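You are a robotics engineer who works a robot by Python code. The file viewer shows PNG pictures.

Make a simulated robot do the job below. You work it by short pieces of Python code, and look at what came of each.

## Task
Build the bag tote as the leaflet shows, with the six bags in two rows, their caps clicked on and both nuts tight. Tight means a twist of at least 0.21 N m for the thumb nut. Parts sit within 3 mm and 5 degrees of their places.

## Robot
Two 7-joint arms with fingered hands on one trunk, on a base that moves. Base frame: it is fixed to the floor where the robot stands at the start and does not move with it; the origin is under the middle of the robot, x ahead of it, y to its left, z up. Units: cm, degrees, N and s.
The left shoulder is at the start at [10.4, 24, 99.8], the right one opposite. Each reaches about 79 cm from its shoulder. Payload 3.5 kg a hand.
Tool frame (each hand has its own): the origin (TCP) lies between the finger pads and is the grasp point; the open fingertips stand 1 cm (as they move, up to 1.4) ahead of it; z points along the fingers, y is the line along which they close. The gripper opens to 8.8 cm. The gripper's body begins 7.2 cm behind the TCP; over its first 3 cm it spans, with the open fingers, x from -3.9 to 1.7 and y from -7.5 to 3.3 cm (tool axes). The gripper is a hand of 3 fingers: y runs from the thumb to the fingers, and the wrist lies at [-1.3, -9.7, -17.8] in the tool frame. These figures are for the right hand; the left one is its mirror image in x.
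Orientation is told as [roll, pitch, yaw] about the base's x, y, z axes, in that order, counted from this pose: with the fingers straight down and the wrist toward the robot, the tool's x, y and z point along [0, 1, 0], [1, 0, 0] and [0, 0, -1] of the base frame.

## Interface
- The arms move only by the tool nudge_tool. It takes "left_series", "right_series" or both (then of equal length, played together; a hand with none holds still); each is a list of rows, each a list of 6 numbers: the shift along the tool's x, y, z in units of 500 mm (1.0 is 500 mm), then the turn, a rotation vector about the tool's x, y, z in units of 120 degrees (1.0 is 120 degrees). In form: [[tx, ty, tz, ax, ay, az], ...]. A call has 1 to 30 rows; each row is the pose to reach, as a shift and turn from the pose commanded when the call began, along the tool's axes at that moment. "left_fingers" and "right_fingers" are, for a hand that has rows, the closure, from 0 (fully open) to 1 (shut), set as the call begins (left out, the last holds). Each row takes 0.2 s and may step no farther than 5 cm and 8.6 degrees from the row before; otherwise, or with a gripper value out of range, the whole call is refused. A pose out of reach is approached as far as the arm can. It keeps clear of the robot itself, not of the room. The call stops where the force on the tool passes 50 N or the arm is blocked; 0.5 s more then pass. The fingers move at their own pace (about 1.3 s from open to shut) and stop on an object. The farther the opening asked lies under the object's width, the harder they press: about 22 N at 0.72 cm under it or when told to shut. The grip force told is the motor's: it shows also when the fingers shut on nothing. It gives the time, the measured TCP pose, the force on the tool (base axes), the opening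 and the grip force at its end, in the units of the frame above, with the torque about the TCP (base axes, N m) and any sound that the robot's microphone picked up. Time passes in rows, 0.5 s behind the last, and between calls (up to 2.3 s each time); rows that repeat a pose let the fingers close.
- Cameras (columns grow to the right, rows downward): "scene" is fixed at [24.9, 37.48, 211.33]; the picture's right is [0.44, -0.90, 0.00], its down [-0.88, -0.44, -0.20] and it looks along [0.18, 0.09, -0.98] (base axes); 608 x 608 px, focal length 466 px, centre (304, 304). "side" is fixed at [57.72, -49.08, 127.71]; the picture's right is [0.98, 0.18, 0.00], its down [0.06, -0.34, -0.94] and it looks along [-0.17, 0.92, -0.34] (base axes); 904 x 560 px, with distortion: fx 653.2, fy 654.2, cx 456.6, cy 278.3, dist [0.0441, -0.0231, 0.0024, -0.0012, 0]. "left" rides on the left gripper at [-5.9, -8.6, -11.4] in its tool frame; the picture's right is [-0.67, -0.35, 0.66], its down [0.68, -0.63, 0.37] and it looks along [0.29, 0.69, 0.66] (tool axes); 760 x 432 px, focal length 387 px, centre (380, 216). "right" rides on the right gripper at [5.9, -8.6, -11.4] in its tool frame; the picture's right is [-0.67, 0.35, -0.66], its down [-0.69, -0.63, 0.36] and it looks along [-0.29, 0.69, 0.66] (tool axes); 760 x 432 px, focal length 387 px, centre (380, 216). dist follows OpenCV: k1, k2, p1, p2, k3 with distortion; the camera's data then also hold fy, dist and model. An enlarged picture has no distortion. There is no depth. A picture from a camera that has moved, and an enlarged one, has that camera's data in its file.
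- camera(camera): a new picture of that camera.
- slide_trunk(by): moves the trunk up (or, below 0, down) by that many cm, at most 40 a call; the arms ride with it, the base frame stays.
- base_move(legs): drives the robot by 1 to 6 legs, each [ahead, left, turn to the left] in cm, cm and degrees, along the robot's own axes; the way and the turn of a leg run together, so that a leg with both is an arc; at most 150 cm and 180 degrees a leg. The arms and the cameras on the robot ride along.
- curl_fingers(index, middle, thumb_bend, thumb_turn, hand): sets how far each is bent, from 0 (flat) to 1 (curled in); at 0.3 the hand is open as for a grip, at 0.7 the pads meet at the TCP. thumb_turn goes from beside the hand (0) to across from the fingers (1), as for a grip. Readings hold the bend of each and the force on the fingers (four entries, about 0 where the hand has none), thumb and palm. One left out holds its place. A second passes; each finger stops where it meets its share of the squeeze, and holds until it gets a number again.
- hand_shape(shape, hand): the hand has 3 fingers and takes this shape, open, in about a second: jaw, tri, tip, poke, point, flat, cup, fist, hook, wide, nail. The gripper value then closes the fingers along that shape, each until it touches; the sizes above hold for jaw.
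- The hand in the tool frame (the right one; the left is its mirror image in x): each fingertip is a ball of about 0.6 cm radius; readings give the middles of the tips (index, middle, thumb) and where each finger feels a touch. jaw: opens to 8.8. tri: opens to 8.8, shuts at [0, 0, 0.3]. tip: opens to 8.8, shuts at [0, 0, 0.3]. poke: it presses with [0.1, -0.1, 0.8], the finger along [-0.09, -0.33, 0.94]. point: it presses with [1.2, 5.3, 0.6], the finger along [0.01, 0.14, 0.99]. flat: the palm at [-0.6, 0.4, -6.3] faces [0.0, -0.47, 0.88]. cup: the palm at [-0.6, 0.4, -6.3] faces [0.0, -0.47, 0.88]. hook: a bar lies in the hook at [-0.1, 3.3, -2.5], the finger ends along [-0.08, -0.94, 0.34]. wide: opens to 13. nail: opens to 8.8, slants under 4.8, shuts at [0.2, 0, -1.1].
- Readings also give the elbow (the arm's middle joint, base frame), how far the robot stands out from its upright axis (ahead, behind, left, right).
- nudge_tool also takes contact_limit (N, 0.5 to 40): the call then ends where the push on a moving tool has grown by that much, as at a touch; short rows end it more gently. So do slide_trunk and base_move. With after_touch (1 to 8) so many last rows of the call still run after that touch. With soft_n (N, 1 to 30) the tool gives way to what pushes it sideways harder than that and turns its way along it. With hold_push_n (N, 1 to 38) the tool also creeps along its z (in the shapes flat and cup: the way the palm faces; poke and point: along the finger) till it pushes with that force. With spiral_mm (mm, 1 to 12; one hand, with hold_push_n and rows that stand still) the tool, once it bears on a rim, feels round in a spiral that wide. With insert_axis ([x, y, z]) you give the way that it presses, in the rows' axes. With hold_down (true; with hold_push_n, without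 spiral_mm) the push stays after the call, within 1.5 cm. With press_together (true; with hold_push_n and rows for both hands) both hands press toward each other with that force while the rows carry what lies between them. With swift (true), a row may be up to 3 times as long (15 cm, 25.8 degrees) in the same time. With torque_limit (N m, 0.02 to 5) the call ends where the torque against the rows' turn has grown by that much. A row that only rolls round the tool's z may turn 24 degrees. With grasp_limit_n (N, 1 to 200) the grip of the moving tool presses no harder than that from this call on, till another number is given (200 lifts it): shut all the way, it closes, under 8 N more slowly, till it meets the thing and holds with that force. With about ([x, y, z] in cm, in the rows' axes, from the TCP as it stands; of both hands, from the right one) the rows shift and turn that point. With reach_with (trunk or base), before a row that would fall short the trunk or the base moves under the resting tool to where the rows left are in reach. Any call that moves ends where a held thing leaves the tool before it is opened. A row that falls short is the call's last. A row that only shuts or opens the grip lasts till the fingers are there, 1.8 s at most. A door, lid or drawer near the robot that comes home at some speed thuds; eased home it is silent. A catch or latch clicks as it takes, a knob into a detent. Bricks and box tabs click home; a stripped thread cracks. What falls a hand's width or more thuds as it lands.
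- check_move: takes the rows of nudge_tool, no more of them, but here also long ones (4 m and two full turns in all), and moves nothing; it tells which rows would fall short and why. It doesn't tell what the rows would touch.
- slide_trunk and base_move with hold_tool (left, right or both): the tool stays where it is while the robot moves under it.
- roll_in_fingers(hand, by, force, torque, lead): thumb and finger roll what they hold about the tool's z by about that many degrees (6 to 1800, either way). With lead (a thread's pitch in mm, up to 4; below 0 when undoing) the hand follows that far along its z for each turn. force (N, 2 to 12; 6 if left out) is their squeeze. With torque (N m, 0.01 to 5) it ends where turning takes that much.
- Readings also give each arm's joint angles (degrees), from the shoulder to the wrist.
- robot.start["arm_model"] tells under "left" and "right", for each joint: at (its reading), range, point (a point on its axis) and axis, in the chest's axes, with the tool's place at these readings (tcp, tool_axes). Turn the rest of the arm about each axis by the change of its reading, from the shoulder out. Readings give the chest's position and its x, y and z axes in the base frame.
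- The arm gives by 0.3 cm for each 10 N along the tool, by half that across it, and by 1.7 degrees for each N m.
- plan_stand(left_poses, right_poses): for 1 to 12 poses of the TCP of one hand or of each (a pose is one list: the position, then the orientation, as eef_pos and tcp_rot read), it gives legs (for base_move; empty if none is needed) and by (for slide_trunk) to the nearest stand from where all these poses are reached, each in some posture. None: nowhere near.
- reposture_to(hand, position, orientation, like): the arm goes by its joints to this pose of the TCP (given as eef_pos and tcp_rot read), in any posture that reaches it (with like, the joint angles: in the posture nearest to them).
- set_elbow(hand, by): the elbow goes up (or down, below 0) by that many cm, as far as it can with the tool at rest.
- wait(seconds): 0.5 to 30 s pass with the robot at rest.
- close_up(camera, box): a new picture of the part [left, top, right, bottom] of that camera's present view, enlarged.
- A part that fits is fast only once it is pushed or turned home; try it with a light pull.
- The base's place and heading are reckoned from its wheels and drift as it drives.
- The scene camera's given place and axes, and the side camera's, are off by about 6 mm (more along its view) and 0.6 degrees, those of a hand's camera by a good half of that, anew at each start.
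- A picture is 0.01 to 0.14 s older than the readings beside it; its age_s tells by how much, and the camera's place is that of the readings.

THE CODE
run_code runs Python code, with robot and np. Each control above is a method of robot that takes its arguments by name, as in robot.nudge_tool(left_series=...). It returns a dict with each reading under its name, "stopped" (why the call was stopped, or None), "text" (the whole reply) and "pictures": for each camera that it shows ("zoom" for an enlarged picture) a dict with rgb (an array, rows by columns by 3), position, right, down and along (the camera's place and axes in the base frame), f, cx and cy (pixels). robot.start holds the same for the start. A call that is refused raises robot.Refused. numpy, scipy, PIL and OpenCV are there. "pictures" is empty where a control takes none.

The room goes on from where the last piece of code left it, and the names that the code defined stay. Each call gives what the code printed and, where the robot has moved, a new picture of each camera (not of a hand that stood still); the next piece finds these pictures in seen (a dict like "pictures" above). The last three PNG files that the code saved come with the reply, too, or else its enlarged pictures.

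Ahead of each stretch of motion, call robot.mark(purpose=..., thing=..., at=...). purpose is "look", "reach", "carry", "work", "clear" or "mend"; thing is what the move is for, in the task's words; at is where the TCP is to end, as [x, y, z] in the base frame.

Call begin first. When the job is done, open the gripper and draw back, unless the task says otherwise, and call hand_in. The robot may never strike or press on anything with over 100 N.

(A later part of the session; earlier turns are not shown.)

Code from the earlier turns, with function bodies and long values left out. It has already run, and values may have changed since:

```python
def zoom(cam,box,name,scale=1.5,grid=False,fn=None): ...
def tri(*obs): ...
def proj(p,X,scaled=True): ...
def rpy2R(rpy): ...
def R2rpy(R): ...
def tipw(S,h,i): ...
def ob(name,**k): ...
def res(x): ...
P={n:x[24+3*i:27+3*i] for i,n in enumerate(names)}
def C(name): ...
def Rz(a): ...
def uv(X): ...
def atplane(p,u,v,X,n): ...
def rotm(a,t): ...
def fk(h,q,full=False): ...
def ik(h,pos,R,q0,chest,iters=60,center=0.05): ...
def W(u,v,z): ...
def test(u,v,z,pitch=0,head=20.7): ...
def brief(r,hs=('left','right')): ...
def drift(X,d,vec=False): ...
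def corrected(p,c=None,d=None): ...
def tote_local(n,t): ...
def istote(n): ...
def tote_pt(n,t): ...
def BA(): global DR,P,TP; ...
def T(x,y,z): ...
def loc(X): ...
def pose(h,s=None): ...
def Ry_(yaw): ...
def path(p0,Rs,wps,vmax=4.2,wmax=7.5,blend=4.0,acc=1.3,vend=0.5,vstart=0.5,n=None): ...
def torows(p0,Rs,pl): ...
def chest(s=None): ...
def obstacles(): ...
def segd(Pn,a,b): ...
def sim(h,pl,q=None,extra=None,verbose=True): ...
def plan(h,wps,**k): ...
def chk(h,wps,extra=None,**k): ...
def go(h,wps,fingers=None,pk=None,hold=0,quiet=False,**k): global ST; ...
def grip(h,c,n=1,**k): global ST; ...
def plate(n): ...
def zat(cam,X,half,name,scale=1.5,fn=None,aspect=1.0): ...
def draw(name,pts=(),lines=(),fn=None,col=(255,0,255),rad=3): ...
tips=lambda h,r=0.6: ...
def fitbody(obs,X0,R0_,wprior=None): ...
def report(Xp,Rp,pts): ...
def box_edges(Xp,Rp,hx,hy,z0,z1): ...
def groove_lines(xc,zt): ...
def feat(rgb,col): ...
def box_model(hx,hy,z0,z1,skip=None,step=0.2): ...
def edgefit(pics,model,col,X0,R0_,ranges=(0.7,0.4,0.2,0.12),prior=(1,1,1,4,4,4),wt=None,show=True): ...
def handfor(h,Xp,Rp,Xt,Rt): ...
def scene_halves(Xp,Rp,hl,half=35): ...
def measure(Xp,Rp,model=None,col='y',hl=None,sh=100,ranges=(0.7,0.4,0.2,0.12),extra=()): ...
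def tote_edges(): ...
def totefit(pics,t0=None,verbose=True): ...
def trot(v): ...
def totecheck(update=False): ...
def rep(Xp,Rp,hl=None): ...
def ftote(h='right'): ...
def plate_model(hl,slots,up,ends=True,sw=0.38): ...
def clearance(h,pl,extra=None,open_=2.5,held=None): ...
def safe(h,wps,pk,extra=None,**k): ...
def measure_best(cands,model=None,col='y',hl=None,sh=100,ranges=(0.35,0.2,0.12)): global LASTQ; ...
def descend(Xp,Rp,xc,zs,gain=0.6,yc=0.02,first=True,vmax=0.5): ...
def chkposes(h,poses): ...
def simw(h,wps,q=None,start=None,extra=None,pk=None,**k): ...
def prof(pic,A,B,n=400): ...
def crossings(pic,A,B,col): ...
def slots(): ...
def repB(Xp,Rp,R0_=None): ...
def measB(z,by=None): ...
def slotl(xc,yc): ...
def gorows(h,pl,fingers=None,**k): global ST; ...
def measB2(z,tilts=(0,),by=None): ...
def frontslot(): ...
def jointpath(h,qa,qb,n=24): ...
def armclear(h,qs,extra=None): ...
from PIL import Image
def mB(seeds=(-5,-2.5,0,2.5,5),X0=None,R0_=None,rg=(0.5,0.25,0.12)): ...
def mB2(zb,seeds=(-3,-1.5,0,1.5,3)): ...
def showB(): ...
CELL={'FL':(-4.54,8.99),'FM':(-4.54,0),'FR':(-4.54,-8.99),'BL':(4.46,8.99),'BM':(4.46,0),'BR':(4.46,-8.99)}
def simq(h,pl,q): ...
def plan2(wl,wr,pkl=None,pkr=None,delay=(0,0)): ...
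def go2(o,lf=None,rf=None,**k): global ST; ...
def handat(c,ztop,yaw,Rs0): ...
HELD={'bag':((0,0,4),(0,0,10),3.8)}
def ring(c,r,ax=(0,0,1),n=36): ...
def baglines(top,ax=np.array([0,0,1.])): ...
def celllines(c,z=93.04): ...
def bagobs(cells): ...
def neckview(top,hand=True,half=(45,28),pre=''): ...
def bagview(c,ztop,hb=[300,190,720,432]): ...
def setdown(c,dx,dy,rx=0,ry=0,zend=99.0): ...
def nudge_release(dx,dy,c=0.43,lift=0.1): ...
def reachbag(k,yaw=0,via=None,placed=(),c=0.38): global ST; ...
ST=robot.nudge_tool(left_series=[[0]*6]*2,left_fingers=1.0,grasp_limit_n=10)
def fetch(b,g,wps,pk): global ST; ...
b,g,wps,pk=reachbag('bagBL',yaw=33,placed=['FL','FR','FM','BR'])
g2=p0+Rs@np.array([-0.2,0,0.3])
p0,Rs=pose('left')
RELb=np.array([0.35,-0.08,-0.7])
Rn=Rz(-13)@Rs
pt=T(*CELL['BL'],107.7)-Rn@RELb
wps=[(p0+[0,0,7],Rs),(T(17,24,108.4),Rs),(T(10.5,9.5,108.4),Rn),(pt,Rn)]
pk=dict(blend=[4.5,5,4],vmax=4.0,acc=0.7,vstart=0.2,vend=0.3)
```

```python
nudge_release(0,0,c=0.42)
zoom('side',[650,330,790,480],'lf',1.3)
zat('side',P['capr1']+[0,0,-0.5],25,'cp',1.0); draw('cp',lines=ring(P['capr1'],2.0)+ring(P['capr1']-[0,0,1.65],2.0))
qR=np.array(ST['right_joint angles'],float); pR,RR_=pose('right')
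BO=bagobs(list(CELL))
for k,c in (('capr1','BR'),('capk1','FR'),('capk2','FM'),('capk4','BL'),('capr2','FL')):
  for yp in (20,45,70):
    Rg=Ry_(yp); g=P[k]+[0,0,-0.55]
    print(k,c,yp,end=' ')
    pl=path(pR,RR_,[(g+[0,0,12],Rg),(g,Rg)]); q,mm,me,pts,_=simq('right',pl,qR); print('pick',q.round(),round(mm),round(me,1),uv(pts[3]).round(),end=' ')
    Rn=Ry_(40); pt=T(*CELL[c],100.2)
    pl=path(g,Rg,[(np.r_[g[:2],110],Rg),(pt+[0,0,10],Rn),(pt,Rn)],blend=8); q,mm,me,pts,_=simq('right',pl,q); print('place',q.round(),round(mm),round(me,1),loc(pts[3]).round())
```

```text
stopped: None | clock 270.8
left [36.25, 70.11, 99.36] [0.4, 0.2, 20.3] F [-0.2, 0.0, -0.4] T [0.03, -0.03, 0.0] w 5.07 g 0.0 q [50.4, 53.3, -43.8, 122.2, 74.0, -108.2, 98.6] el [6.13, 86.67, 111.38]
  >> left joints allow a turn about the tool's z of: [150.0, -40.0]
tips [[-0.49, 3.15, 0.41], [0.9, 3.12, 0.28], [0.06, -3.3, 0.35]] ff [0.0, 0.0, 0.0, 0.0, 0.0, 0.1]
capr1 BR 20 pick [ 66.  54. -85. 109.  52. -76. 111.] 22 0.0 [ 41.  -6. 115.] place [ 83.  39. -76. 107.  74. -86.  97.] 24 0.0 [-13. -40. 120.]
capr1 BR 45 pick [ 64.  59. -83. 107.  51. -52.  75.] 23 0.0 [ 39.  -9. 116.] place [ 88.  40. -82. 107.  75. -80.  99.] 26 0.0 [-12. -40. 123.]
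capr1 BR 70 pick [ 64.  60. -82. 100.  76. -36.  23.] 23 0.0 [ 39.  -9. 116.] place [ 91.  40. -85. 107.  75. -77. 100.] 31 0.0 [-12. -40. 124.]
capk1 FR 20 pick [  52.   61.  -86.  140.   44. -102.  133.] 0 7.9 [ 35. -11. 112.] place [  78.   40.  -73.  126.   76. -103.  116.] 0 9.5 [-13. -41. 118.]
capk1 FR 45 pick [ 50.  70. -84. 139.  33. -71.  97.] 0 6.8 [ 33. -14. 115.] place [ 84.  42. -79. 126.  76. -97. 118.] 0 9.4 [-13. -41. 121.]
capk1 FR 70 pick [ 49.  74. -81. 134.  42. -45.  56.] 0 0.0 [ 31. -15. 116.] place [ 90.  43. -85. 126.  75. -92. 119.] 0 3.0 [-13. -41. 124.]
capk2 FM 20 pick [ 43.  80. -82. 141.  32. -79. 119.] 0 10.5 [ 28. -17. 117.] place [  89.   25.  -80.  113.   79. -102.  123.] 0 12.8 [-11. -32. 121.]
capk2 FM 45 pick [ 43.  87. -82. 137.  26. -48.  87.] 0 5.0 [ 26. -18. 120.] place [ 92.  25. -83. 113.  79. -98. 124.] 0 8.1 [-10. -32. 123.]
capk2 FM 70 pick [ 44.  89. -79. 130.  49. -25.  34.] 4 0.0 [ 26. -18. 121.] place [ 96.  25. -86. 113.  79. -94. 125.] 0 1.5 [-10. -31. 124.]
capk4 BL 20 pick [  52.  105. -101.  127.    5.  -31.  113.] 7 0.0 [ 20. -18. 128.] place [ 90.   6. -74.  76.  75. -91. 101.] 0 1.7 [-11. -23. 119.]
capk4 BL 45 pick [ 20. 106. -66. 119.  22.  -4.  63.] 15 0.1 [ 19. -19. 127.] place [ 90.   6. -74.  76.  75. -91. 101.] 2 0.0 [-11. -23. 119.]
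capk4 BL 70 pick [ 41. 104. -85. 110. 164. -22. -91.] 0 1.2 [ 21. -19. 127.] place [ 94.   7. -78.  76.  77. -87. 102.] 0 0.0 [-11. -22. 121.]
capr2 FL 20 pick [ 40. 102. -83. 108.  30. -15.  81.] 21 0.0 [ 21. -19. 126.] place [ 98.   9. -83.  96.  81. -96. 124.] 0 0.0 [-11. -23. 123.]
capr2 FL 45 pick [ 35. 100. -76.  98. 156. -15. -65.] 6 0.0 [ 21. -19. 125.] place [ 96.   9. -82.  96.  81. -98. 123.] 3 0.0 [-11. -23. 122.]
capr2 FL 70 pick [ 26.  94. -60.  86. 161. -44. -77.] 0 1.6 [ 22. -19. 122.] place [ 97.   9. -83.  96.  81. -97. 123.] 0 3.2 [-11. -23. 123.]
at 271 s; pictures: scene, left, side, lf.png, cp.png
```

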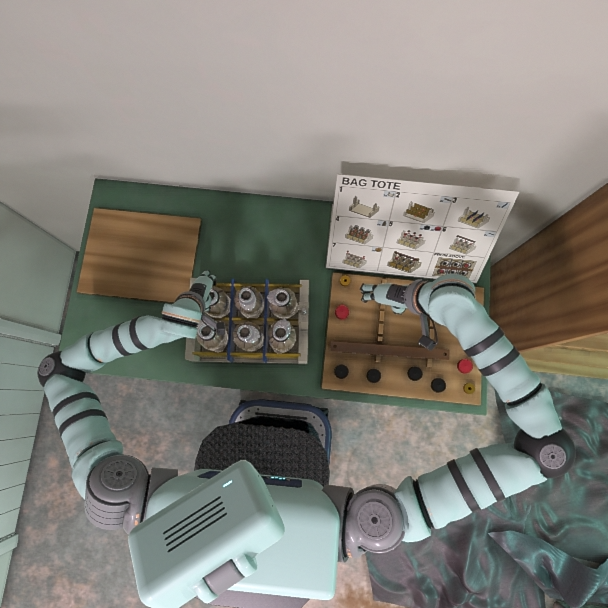

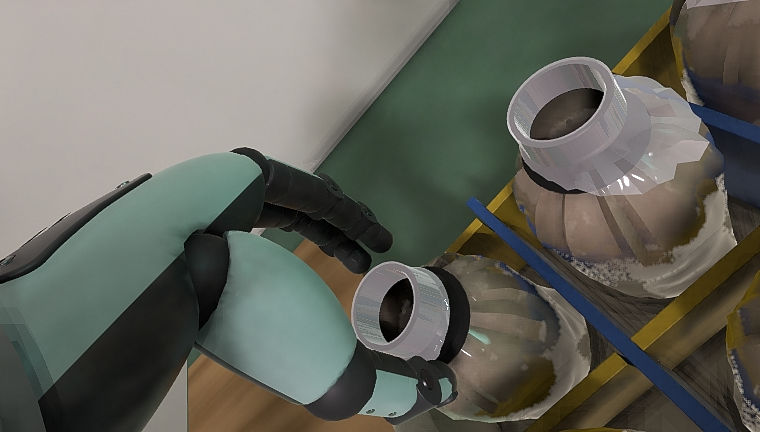

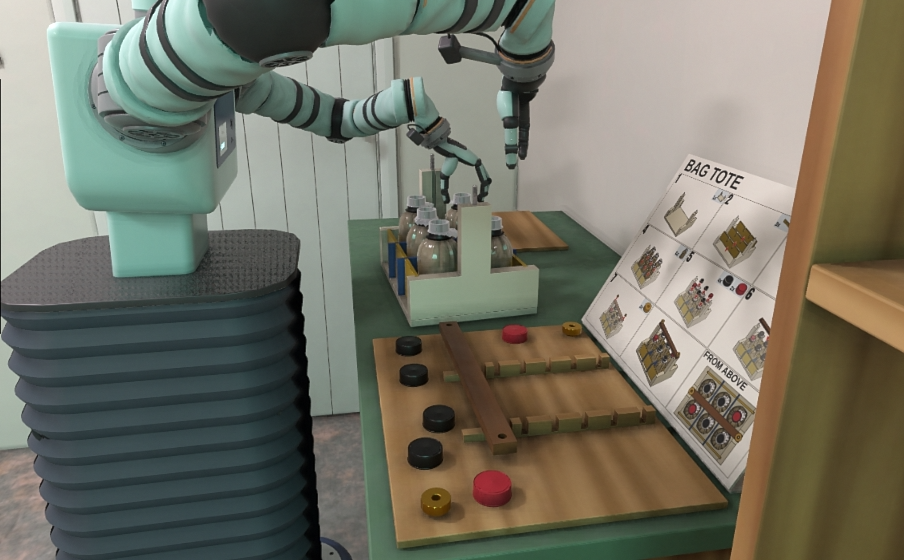

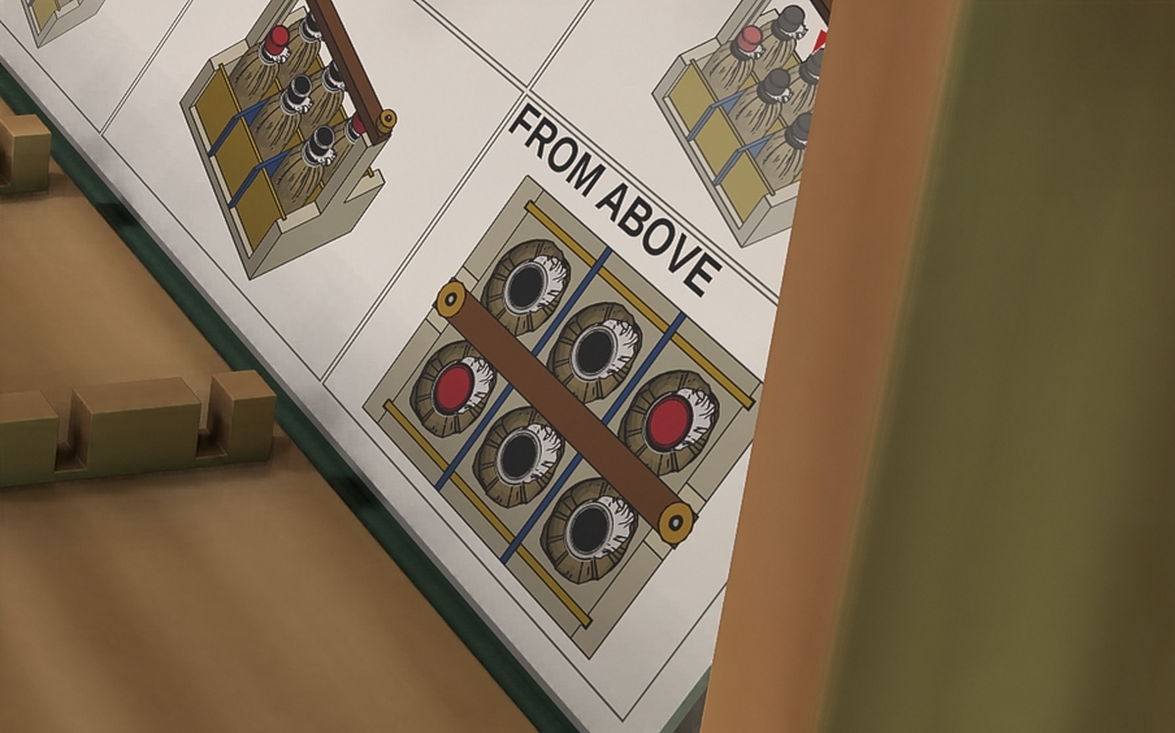

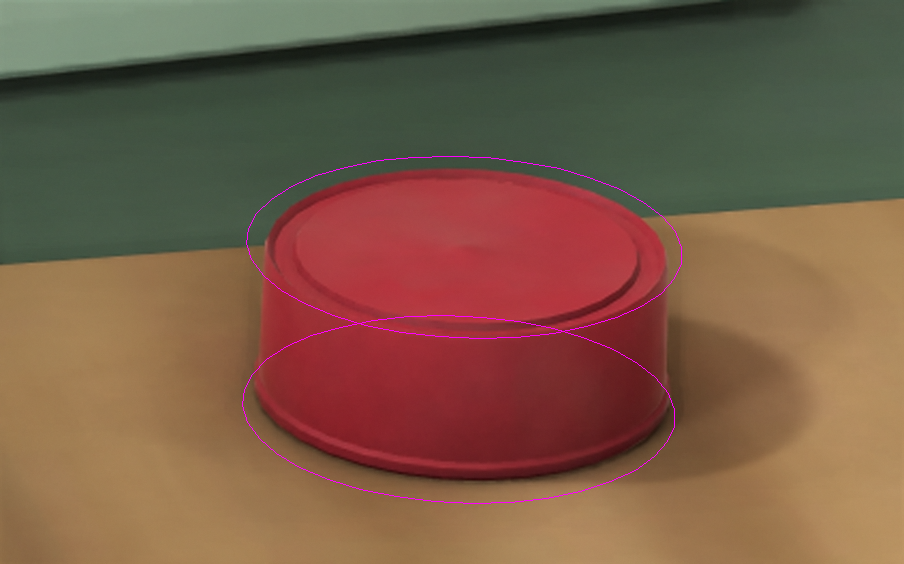

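```python
GC=np.array([-0.2,-0.05,0])
pL,RL=pose('left'); Rg=Ry_(55); g=np.r_[P['capr1'][:2],87.3]-Rg@GC
wl=[(np.r_[pL[:2],111.5],RL),(T(-6,27,113),Ry_(-22))]
wr=[(g+[0,0,10],Rg),(g,Rg)]
o=plan2(wl,wr,dict(blend=5),dict(blend=6,vend=0.3))
print(len(o['left'][1]))
for h in o: sim(h,o[h][0],extra=BO); clearance(h,o[h][0],open_=5.7)
print(robot.check_move(left_series=o['left'][1],right_series=o['right'][1])['text'].split('\n')[0])
print(np.array([loc(p) for p,R in o['right'][0]]).round(1).tolist())
Image.new('RGB',(4,4)).save('x.png')
```

```text
12
sim q [ -3.  87.  28. 123. 132. -87.  15.] margin 14 err 0.0 elbow uv [ 16.  89. 121.] {('wrist', 'postL'): np.float64(3.5), ('palm', 'postL'): np.float64(3.3)}
hand clearance {('th', 'postL'): 3.2, ('th2', 'postL'): 2.9}
sim q [ 64.  60. -83. 106.  58. -44.  58.] margin 23 err 0.0 elbow uv [ 39.  -9. 116.] {}
hand clearance {}
every row is in reach
[[0.1, -30.6, 113.2], [0.5, -29.8, 111.2], [1.1, -28.7, 108.3], [1.7, -27.4, 104.9], [2.4, -26.1, 101.5], [2.9, -25.1, 98.0], [3.2, -24.6, 94.5], [3.3, -24.5, 91.6], [3.3, -24.5, 89.4], [3.3, -24.5, 88.0], [3.3, -24.5, 87.3], [3.3, -24.5, 87.3]]
at 271 s; pictures: scene, side
```

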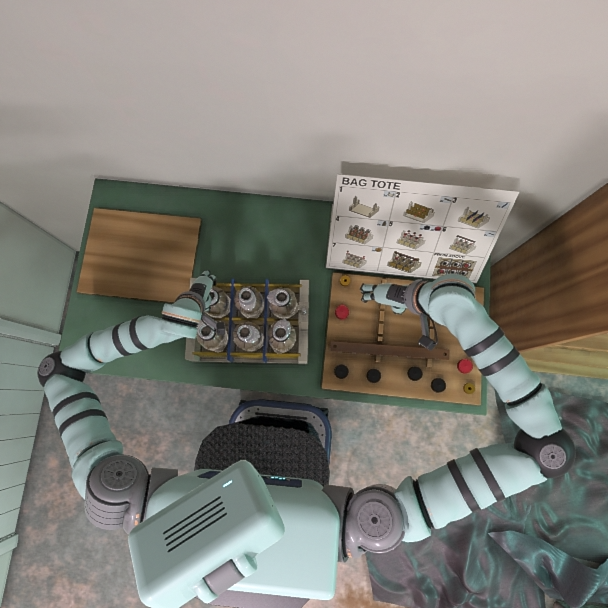

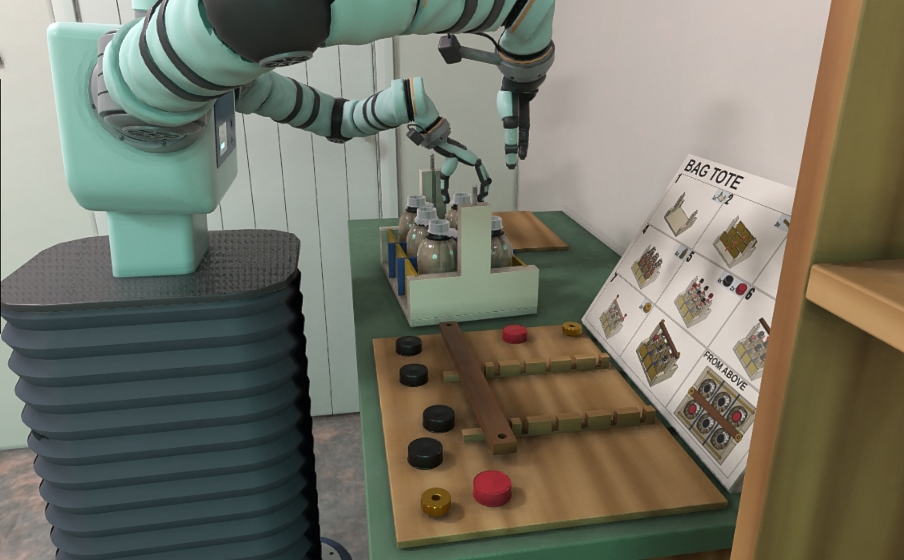

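```python
robot.mark(purpose='reach',thing='red cap',at=[float(v) for v in g])
go2(o,rf=0.35)
def capl(top,ax=np.array([0,0,1.])): return ring(top,1.86,ax)+ring(top-1.42*ax,1.93,ax)
cp1=np.r_[P['capr1'][:2],87.32]
zat('side',cp1,45,'s',1.2); draw('s',pts=tips('right'),lines=capl(cp1))
z=zoom('right',[230,200,530,400],'h',1.4); z['ep']=2; z['ST']=ST; draw('h',pts=tips('right'),lines=capl(cp1))
zat('scene',T(0,0,100),62,'t',1.7); draw('t',lines=sum([ring(T(*CELL[c],100.22),1.65) for c in CELL],[]))
p0,Rs=pose('right'); print(Rs.T@(cp1-p0))
```

```text
stopped: None | clock 274.3
left [18.87, 82.05, 113.01] [0.1, 0.0, -22.0] F [0.2, 0.4, -0.3] T [-0.01, -0.02, -0.01] w 5.1 g 0.0 q [8.9, 74.8, 26.4, 124.2, 132.5, -105.3, 26.2] el [-13.63, 89.53, 114.91]
right [49.99, 39.52, 87.22] [0.1, -0.2, 55.1] F [-0.5, 1.2, 0.2] T [-0.02, -0.01, 0.0] w 5.84 g 0.1 q [67.9, 61.0, -87.5, 105.8, 55.7, -40.7, 59.7] el [39.88, 5.67, 118.0]
  >> left joints allow a turn about the tool's z of: [40.0, -130.0] | right joints allow a turn about the tool's z of: [90.0, -10.0]
[ 0.18  0.01 -0.1 ]
at 274 s; pictures: scene, right, left, side, s.png, h.png, t.png
```

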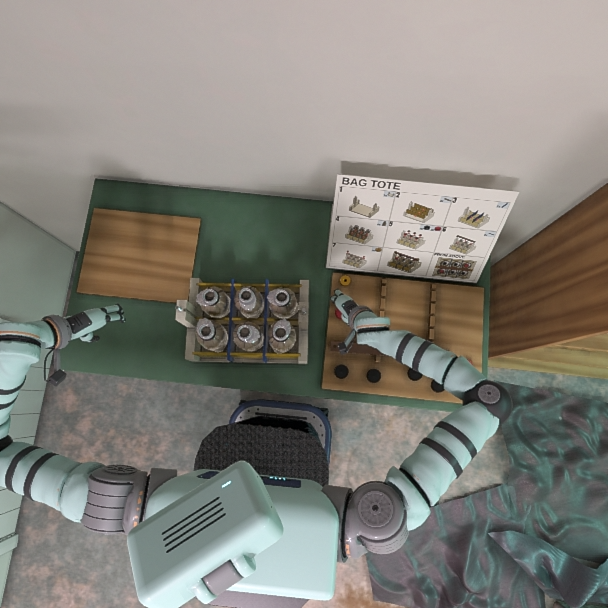

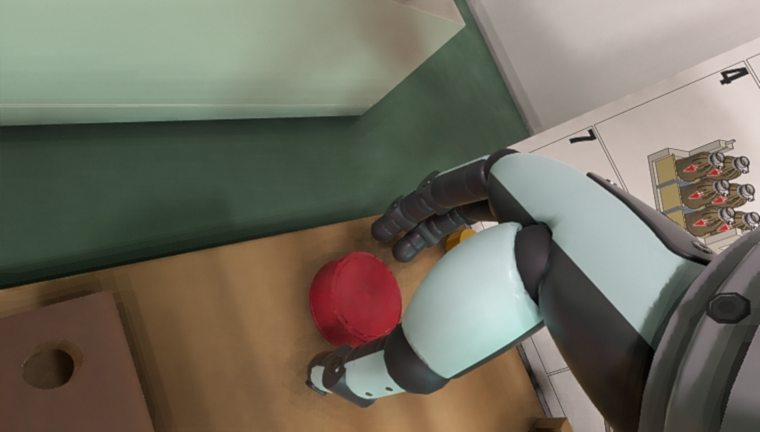

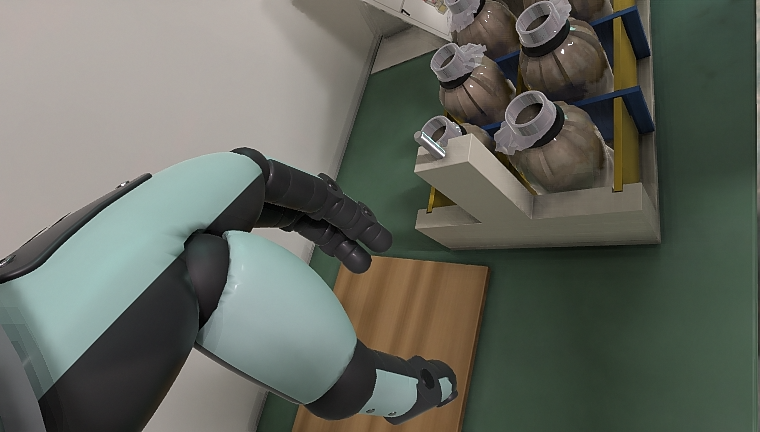

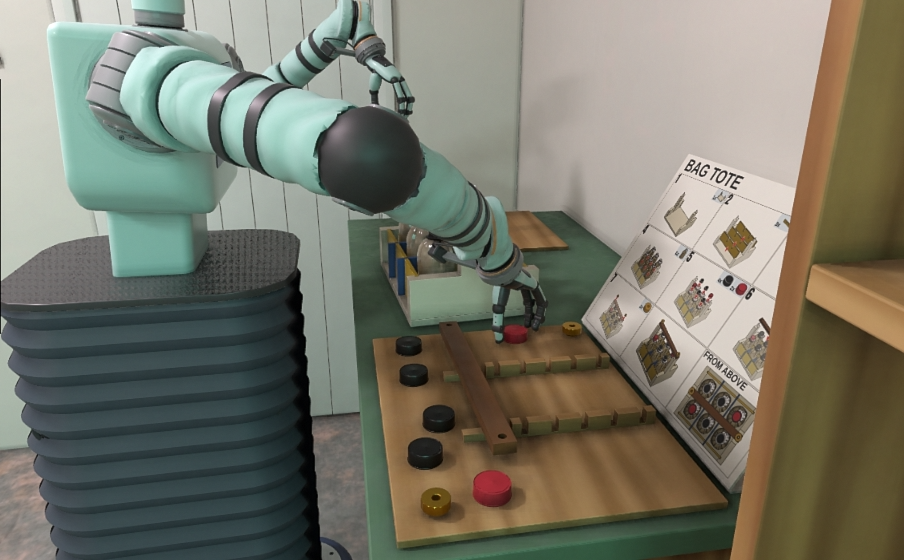

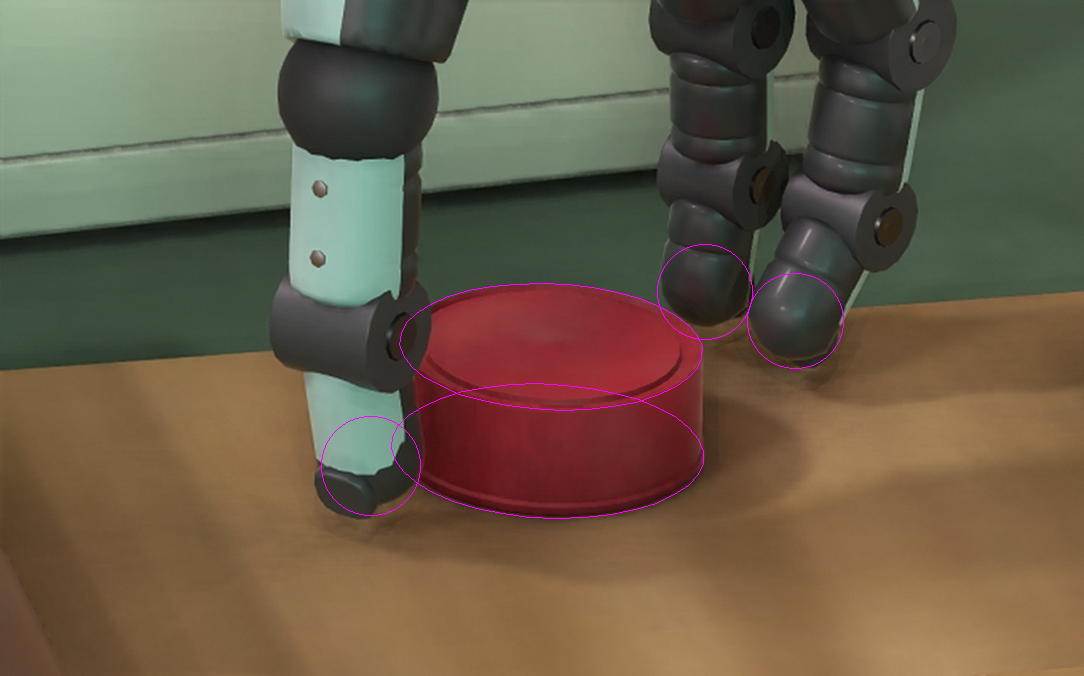

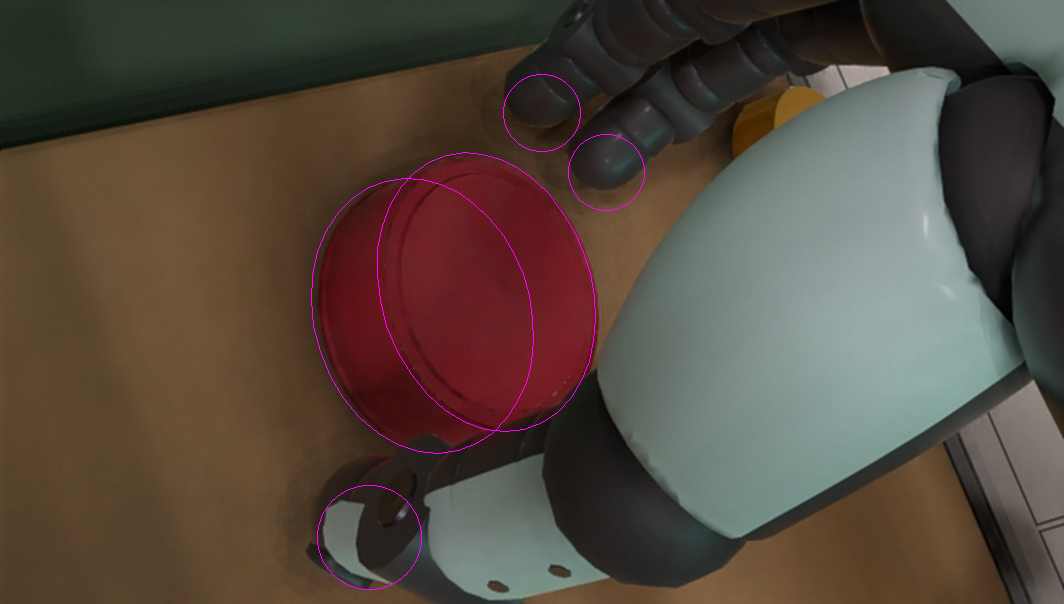

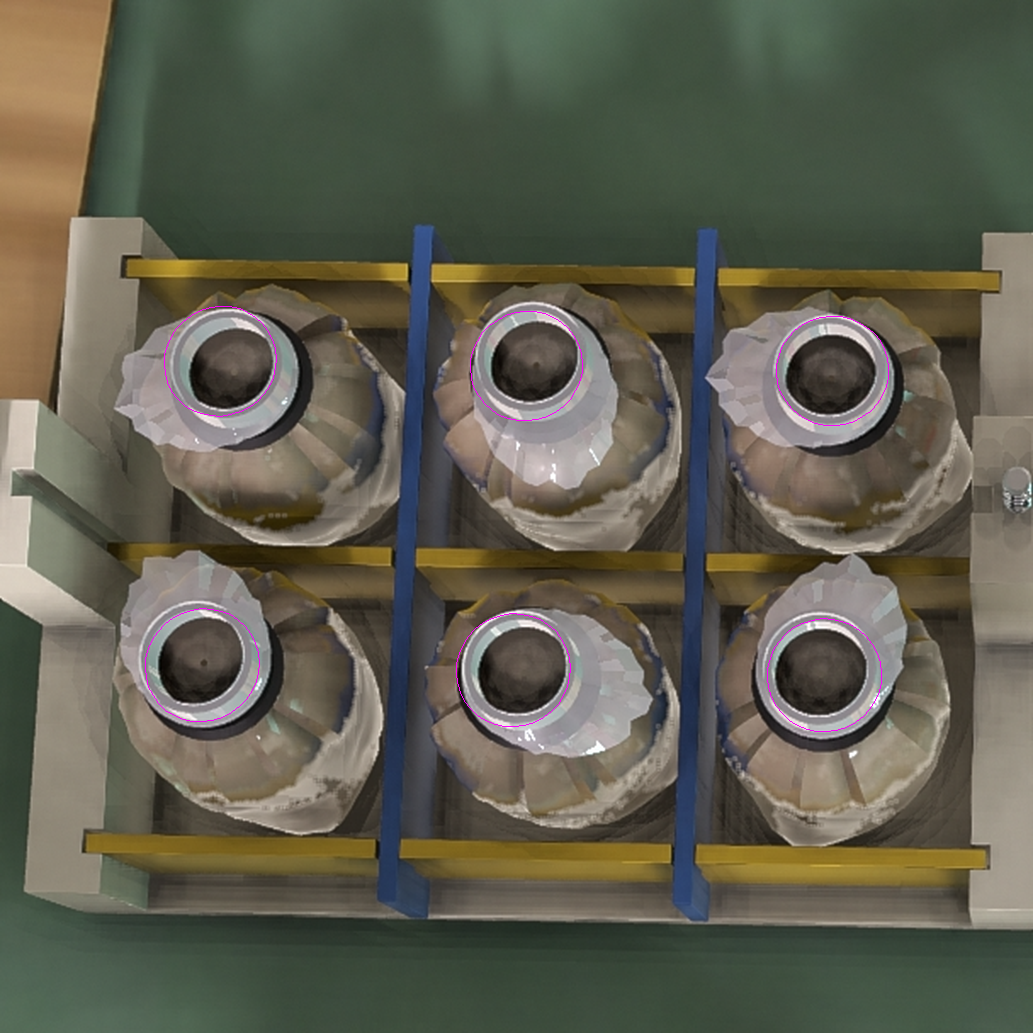

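```python
from scipy.ndimage import map_coordinates, gaussian_filter
from scipy.optimize import minimize
def projN(p,X):
    d=X-p['position']; zc=d@p['along']; return p['cx']+p['f']*(d@p['right'])/zc, p['cy']+p['f']*(d@p['down'])/zc
def neckfit(c,z=100.2):
    X0=T(*CELL[c],z); zat('scene',X0,16,'n'+c,1.0,fn=False); p=C('n'+c); G=gaussian_filter(p['rgb'].astype(float).mean(2),1.5)
    t=np.linspace(0,2*np.pi,120,endpoint=False); U=np.c_[np.cos(t),np.sin(t),0*t]
    def S(X,r):
        u,v=projN(p,X+r*U); return map_coordinates(G,[v,u],order=1)
    def sc(d,r=1.65):
        X=X0+[d[0],d[1],0]
        return -np.mean(np.clip(S(X,r-0.05)-S(X,r+0.05),-15,15))-np.mean(np.clip(S(X,1.42)-S(X,1.32),-15,15))
    best=min(((sc((a,b_)),a,b_) for a in np.arange(-.5,.51,.04) for b_ in np.arange(-.5,.51,.04)))
    r=minimize(sc,best[1:],method='Nelder-Mead',options=dict(xatol=.003,fatol=.01,initial_simplex=np.array(best[1:])+np.array([[0,0],[.03,0],[0,.03]])))
    X=X0+[r.x[0],r.x[1],0]; print(c,'offset',loc(X)[:2]-CELL[c],'score',round(-r.fun,1)); return X
NECK={c:neckfit(c) for c in CELL}
ims=[]
for c in ['BL','BM','BR','FL','FM','FR']:
    draw('n'+c,lines=ring(NECK[c],1.65),fn='tmp'); ims.append(np.array(Image.open('tmp.png').resize((420,420))))
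import os; os.remove('tmp.png')
Image.fromarray(np.vstack([np.hstack(ims[:3]),np.hstack(ims[3:])])).save('necks.png')
p0,Rs=pose('right'); g2=p0+Rs@np.array([0.3,0.03,0.27])
robot.mark(purpose='reach',thing='red cap',at=[float(v) for v in g2])
gorows('right',[(g2,Rs)]*5,fingers=1.0,grasp_limit_n=200); brief(ST,('right',)); print(ST['right_fingertips'],ST['right_finger forces'],ST['right_touch'])
zat('side',cp1,45,'s',1.2); draw('s',pts=tips('right'),lines=capl(cp1))
z=zoom('right',[230,200,530,400],'h',1.4); z['ep']=2; z['ST']=ST; draw('h',pts=tips('right'),lines=capl(cp1))
```

```text
FL offset [ 0.02 -0.02] score 16.6
FM offset [-0.13 -0.38] score 19.2
FR offset [-0.07  0.11] score 18.4
BL offset [-0.32 -0.39] score 16.6
BM offset [-0.01 -0.26] score 20.9
BR offset [-0.28  0.06] score 22.1
stopped: None | clock 275.9
right [49.62, 39.95, 87.0] [0.1, -0.2, 55.1] F [-0.9, 0.4, -0.4] T [0.0, 0.0, -0.01] w 2.88 g 9.9 q [67.4, 60.5, -87.3, 106.0, 54.9, -41.3, 60.6] el [40.07, 5.6, 117.56]
  >> right joints allow a turn about the tool's z of: [90.0, -10.0]
[[0.5, 1.48, 0.28], [-0.85, 1.95, 0.38], [-0.03, -2.52, 0.29]] [0.4, 0.5, 0.0, 0.1, 1.2, 0.0] [[0.16, 1.11, 0.28], [-0.8, 1.44, 0.44], [-0.09, -2.01, 0.34]]
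at 276 s; pictures: scene, right, side, necks.png, s.png, h.png
```

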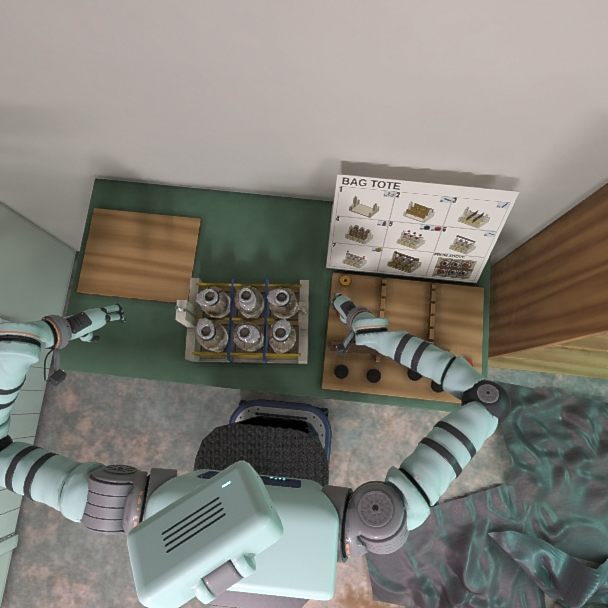

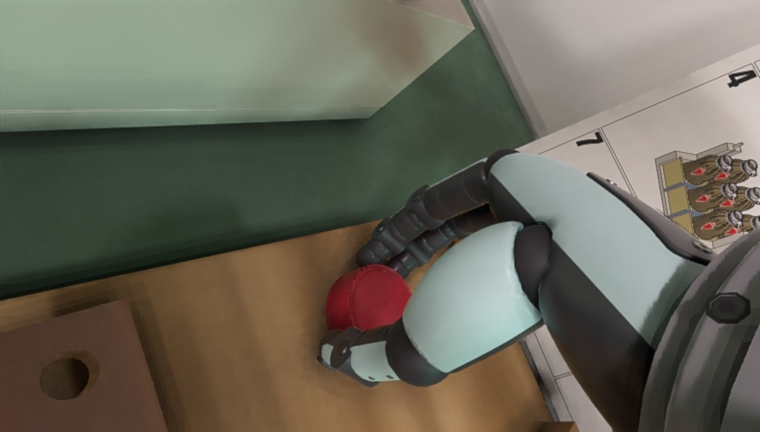

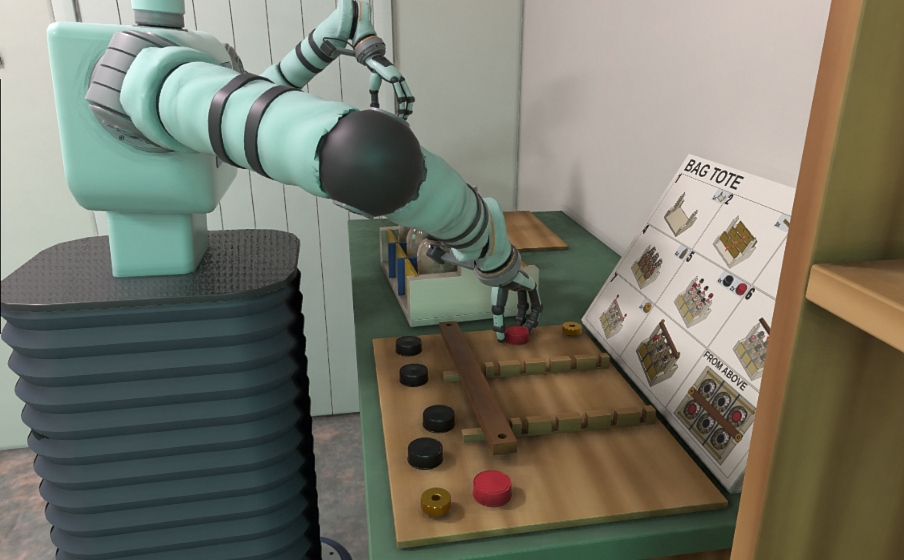

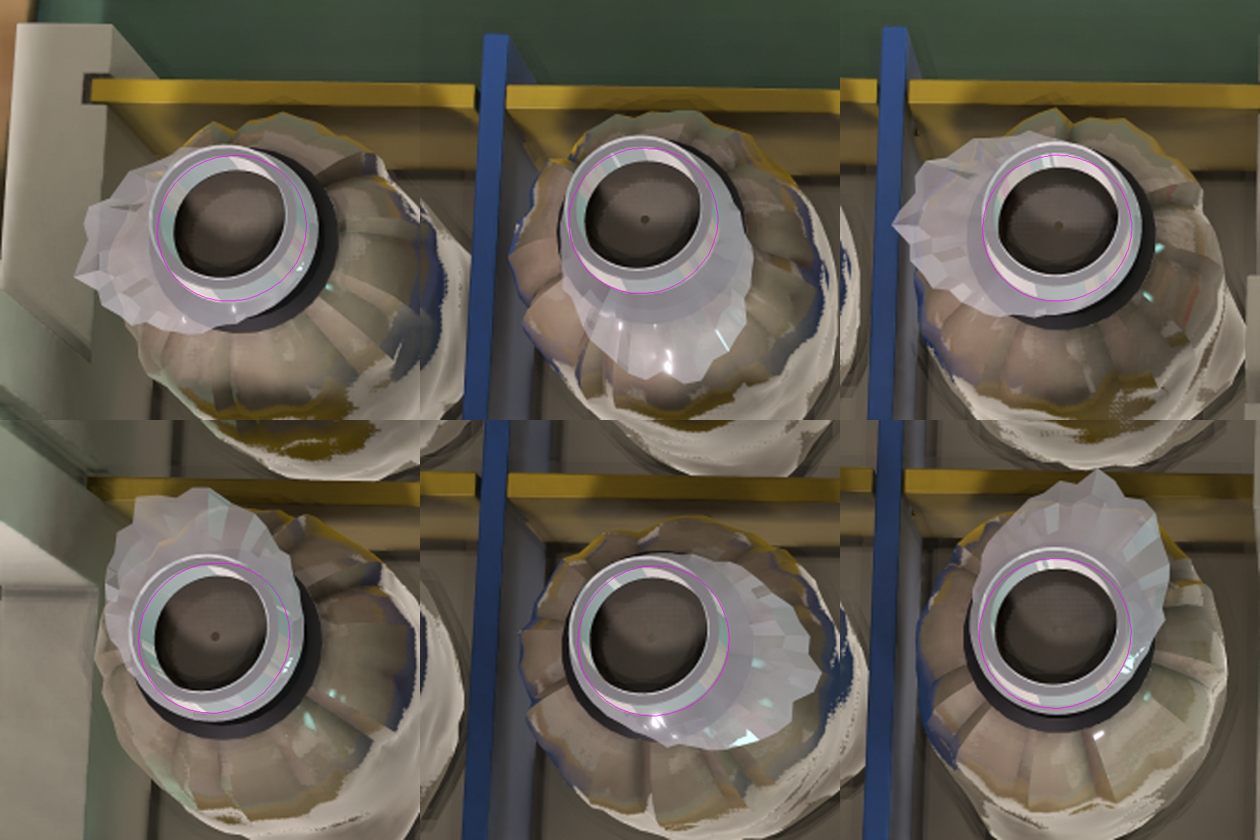

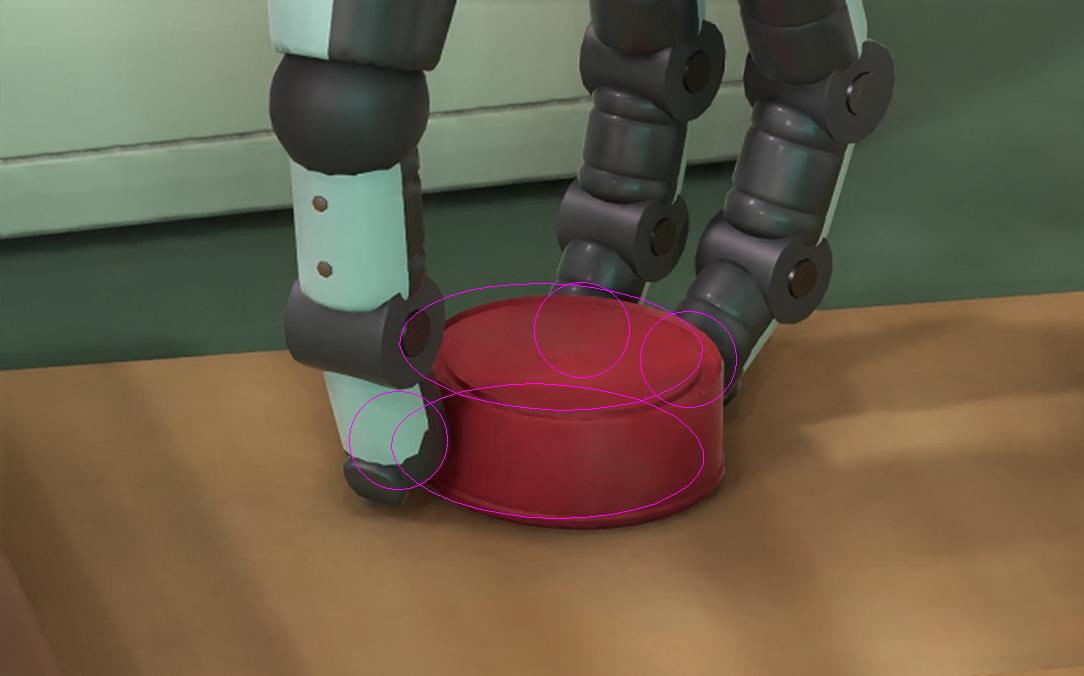

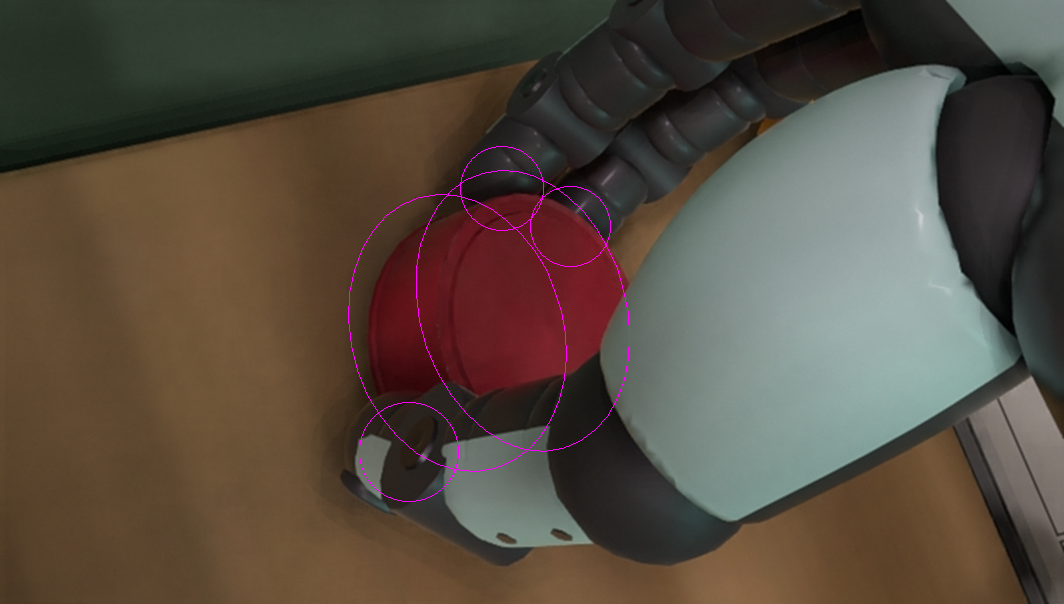

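```python
ST=robot.nudge_tool(right_series=[[0]*6]*2); brief(ST,('right',)); print(ST['right_fingertips'],ST['right_finger forces'],ST.get('right_touch'))
zat('side',cp1,45,'s',1.2); draw('s',pts=tips('right'),lines=capl(cp1))
z=zoom('right',[230,200,530,400],'h',1.4); z['ep']=2; z['ST']=ST; draw('h',pts=tips('right'),lines=capl(cp1))
```

```text
stopped: None | clock 276.8
right [49.61, 39.95, 87.01] [0.1, -0.2, 55.1] F [-1.0, -0.6, -0.3] T [0.03, -0.04, 0.0] w 2.5 g 18.4 q [67.4, 60.5, -87.3, 106.0, 54.9, -41.3, 60.6] el [40.07, 5.6, 117.56]
  >> right joints allow a turn about the tool's z of: [90.0, -10.0]
[[0.57, 1.38, 0.25], [-0.94, 1.97, 0.42], [0.02, -2.17, 0.14]] [8.5, 8.1, 0.0, 0.1, 16.8, 0.1] [[0.36, 1.14, 0.36], [-0.82, 1.58, 0.46], [-0.11, -1.79, 0.21]]
at 277 s; pictures: scene, right, side, s.png, h.png
```

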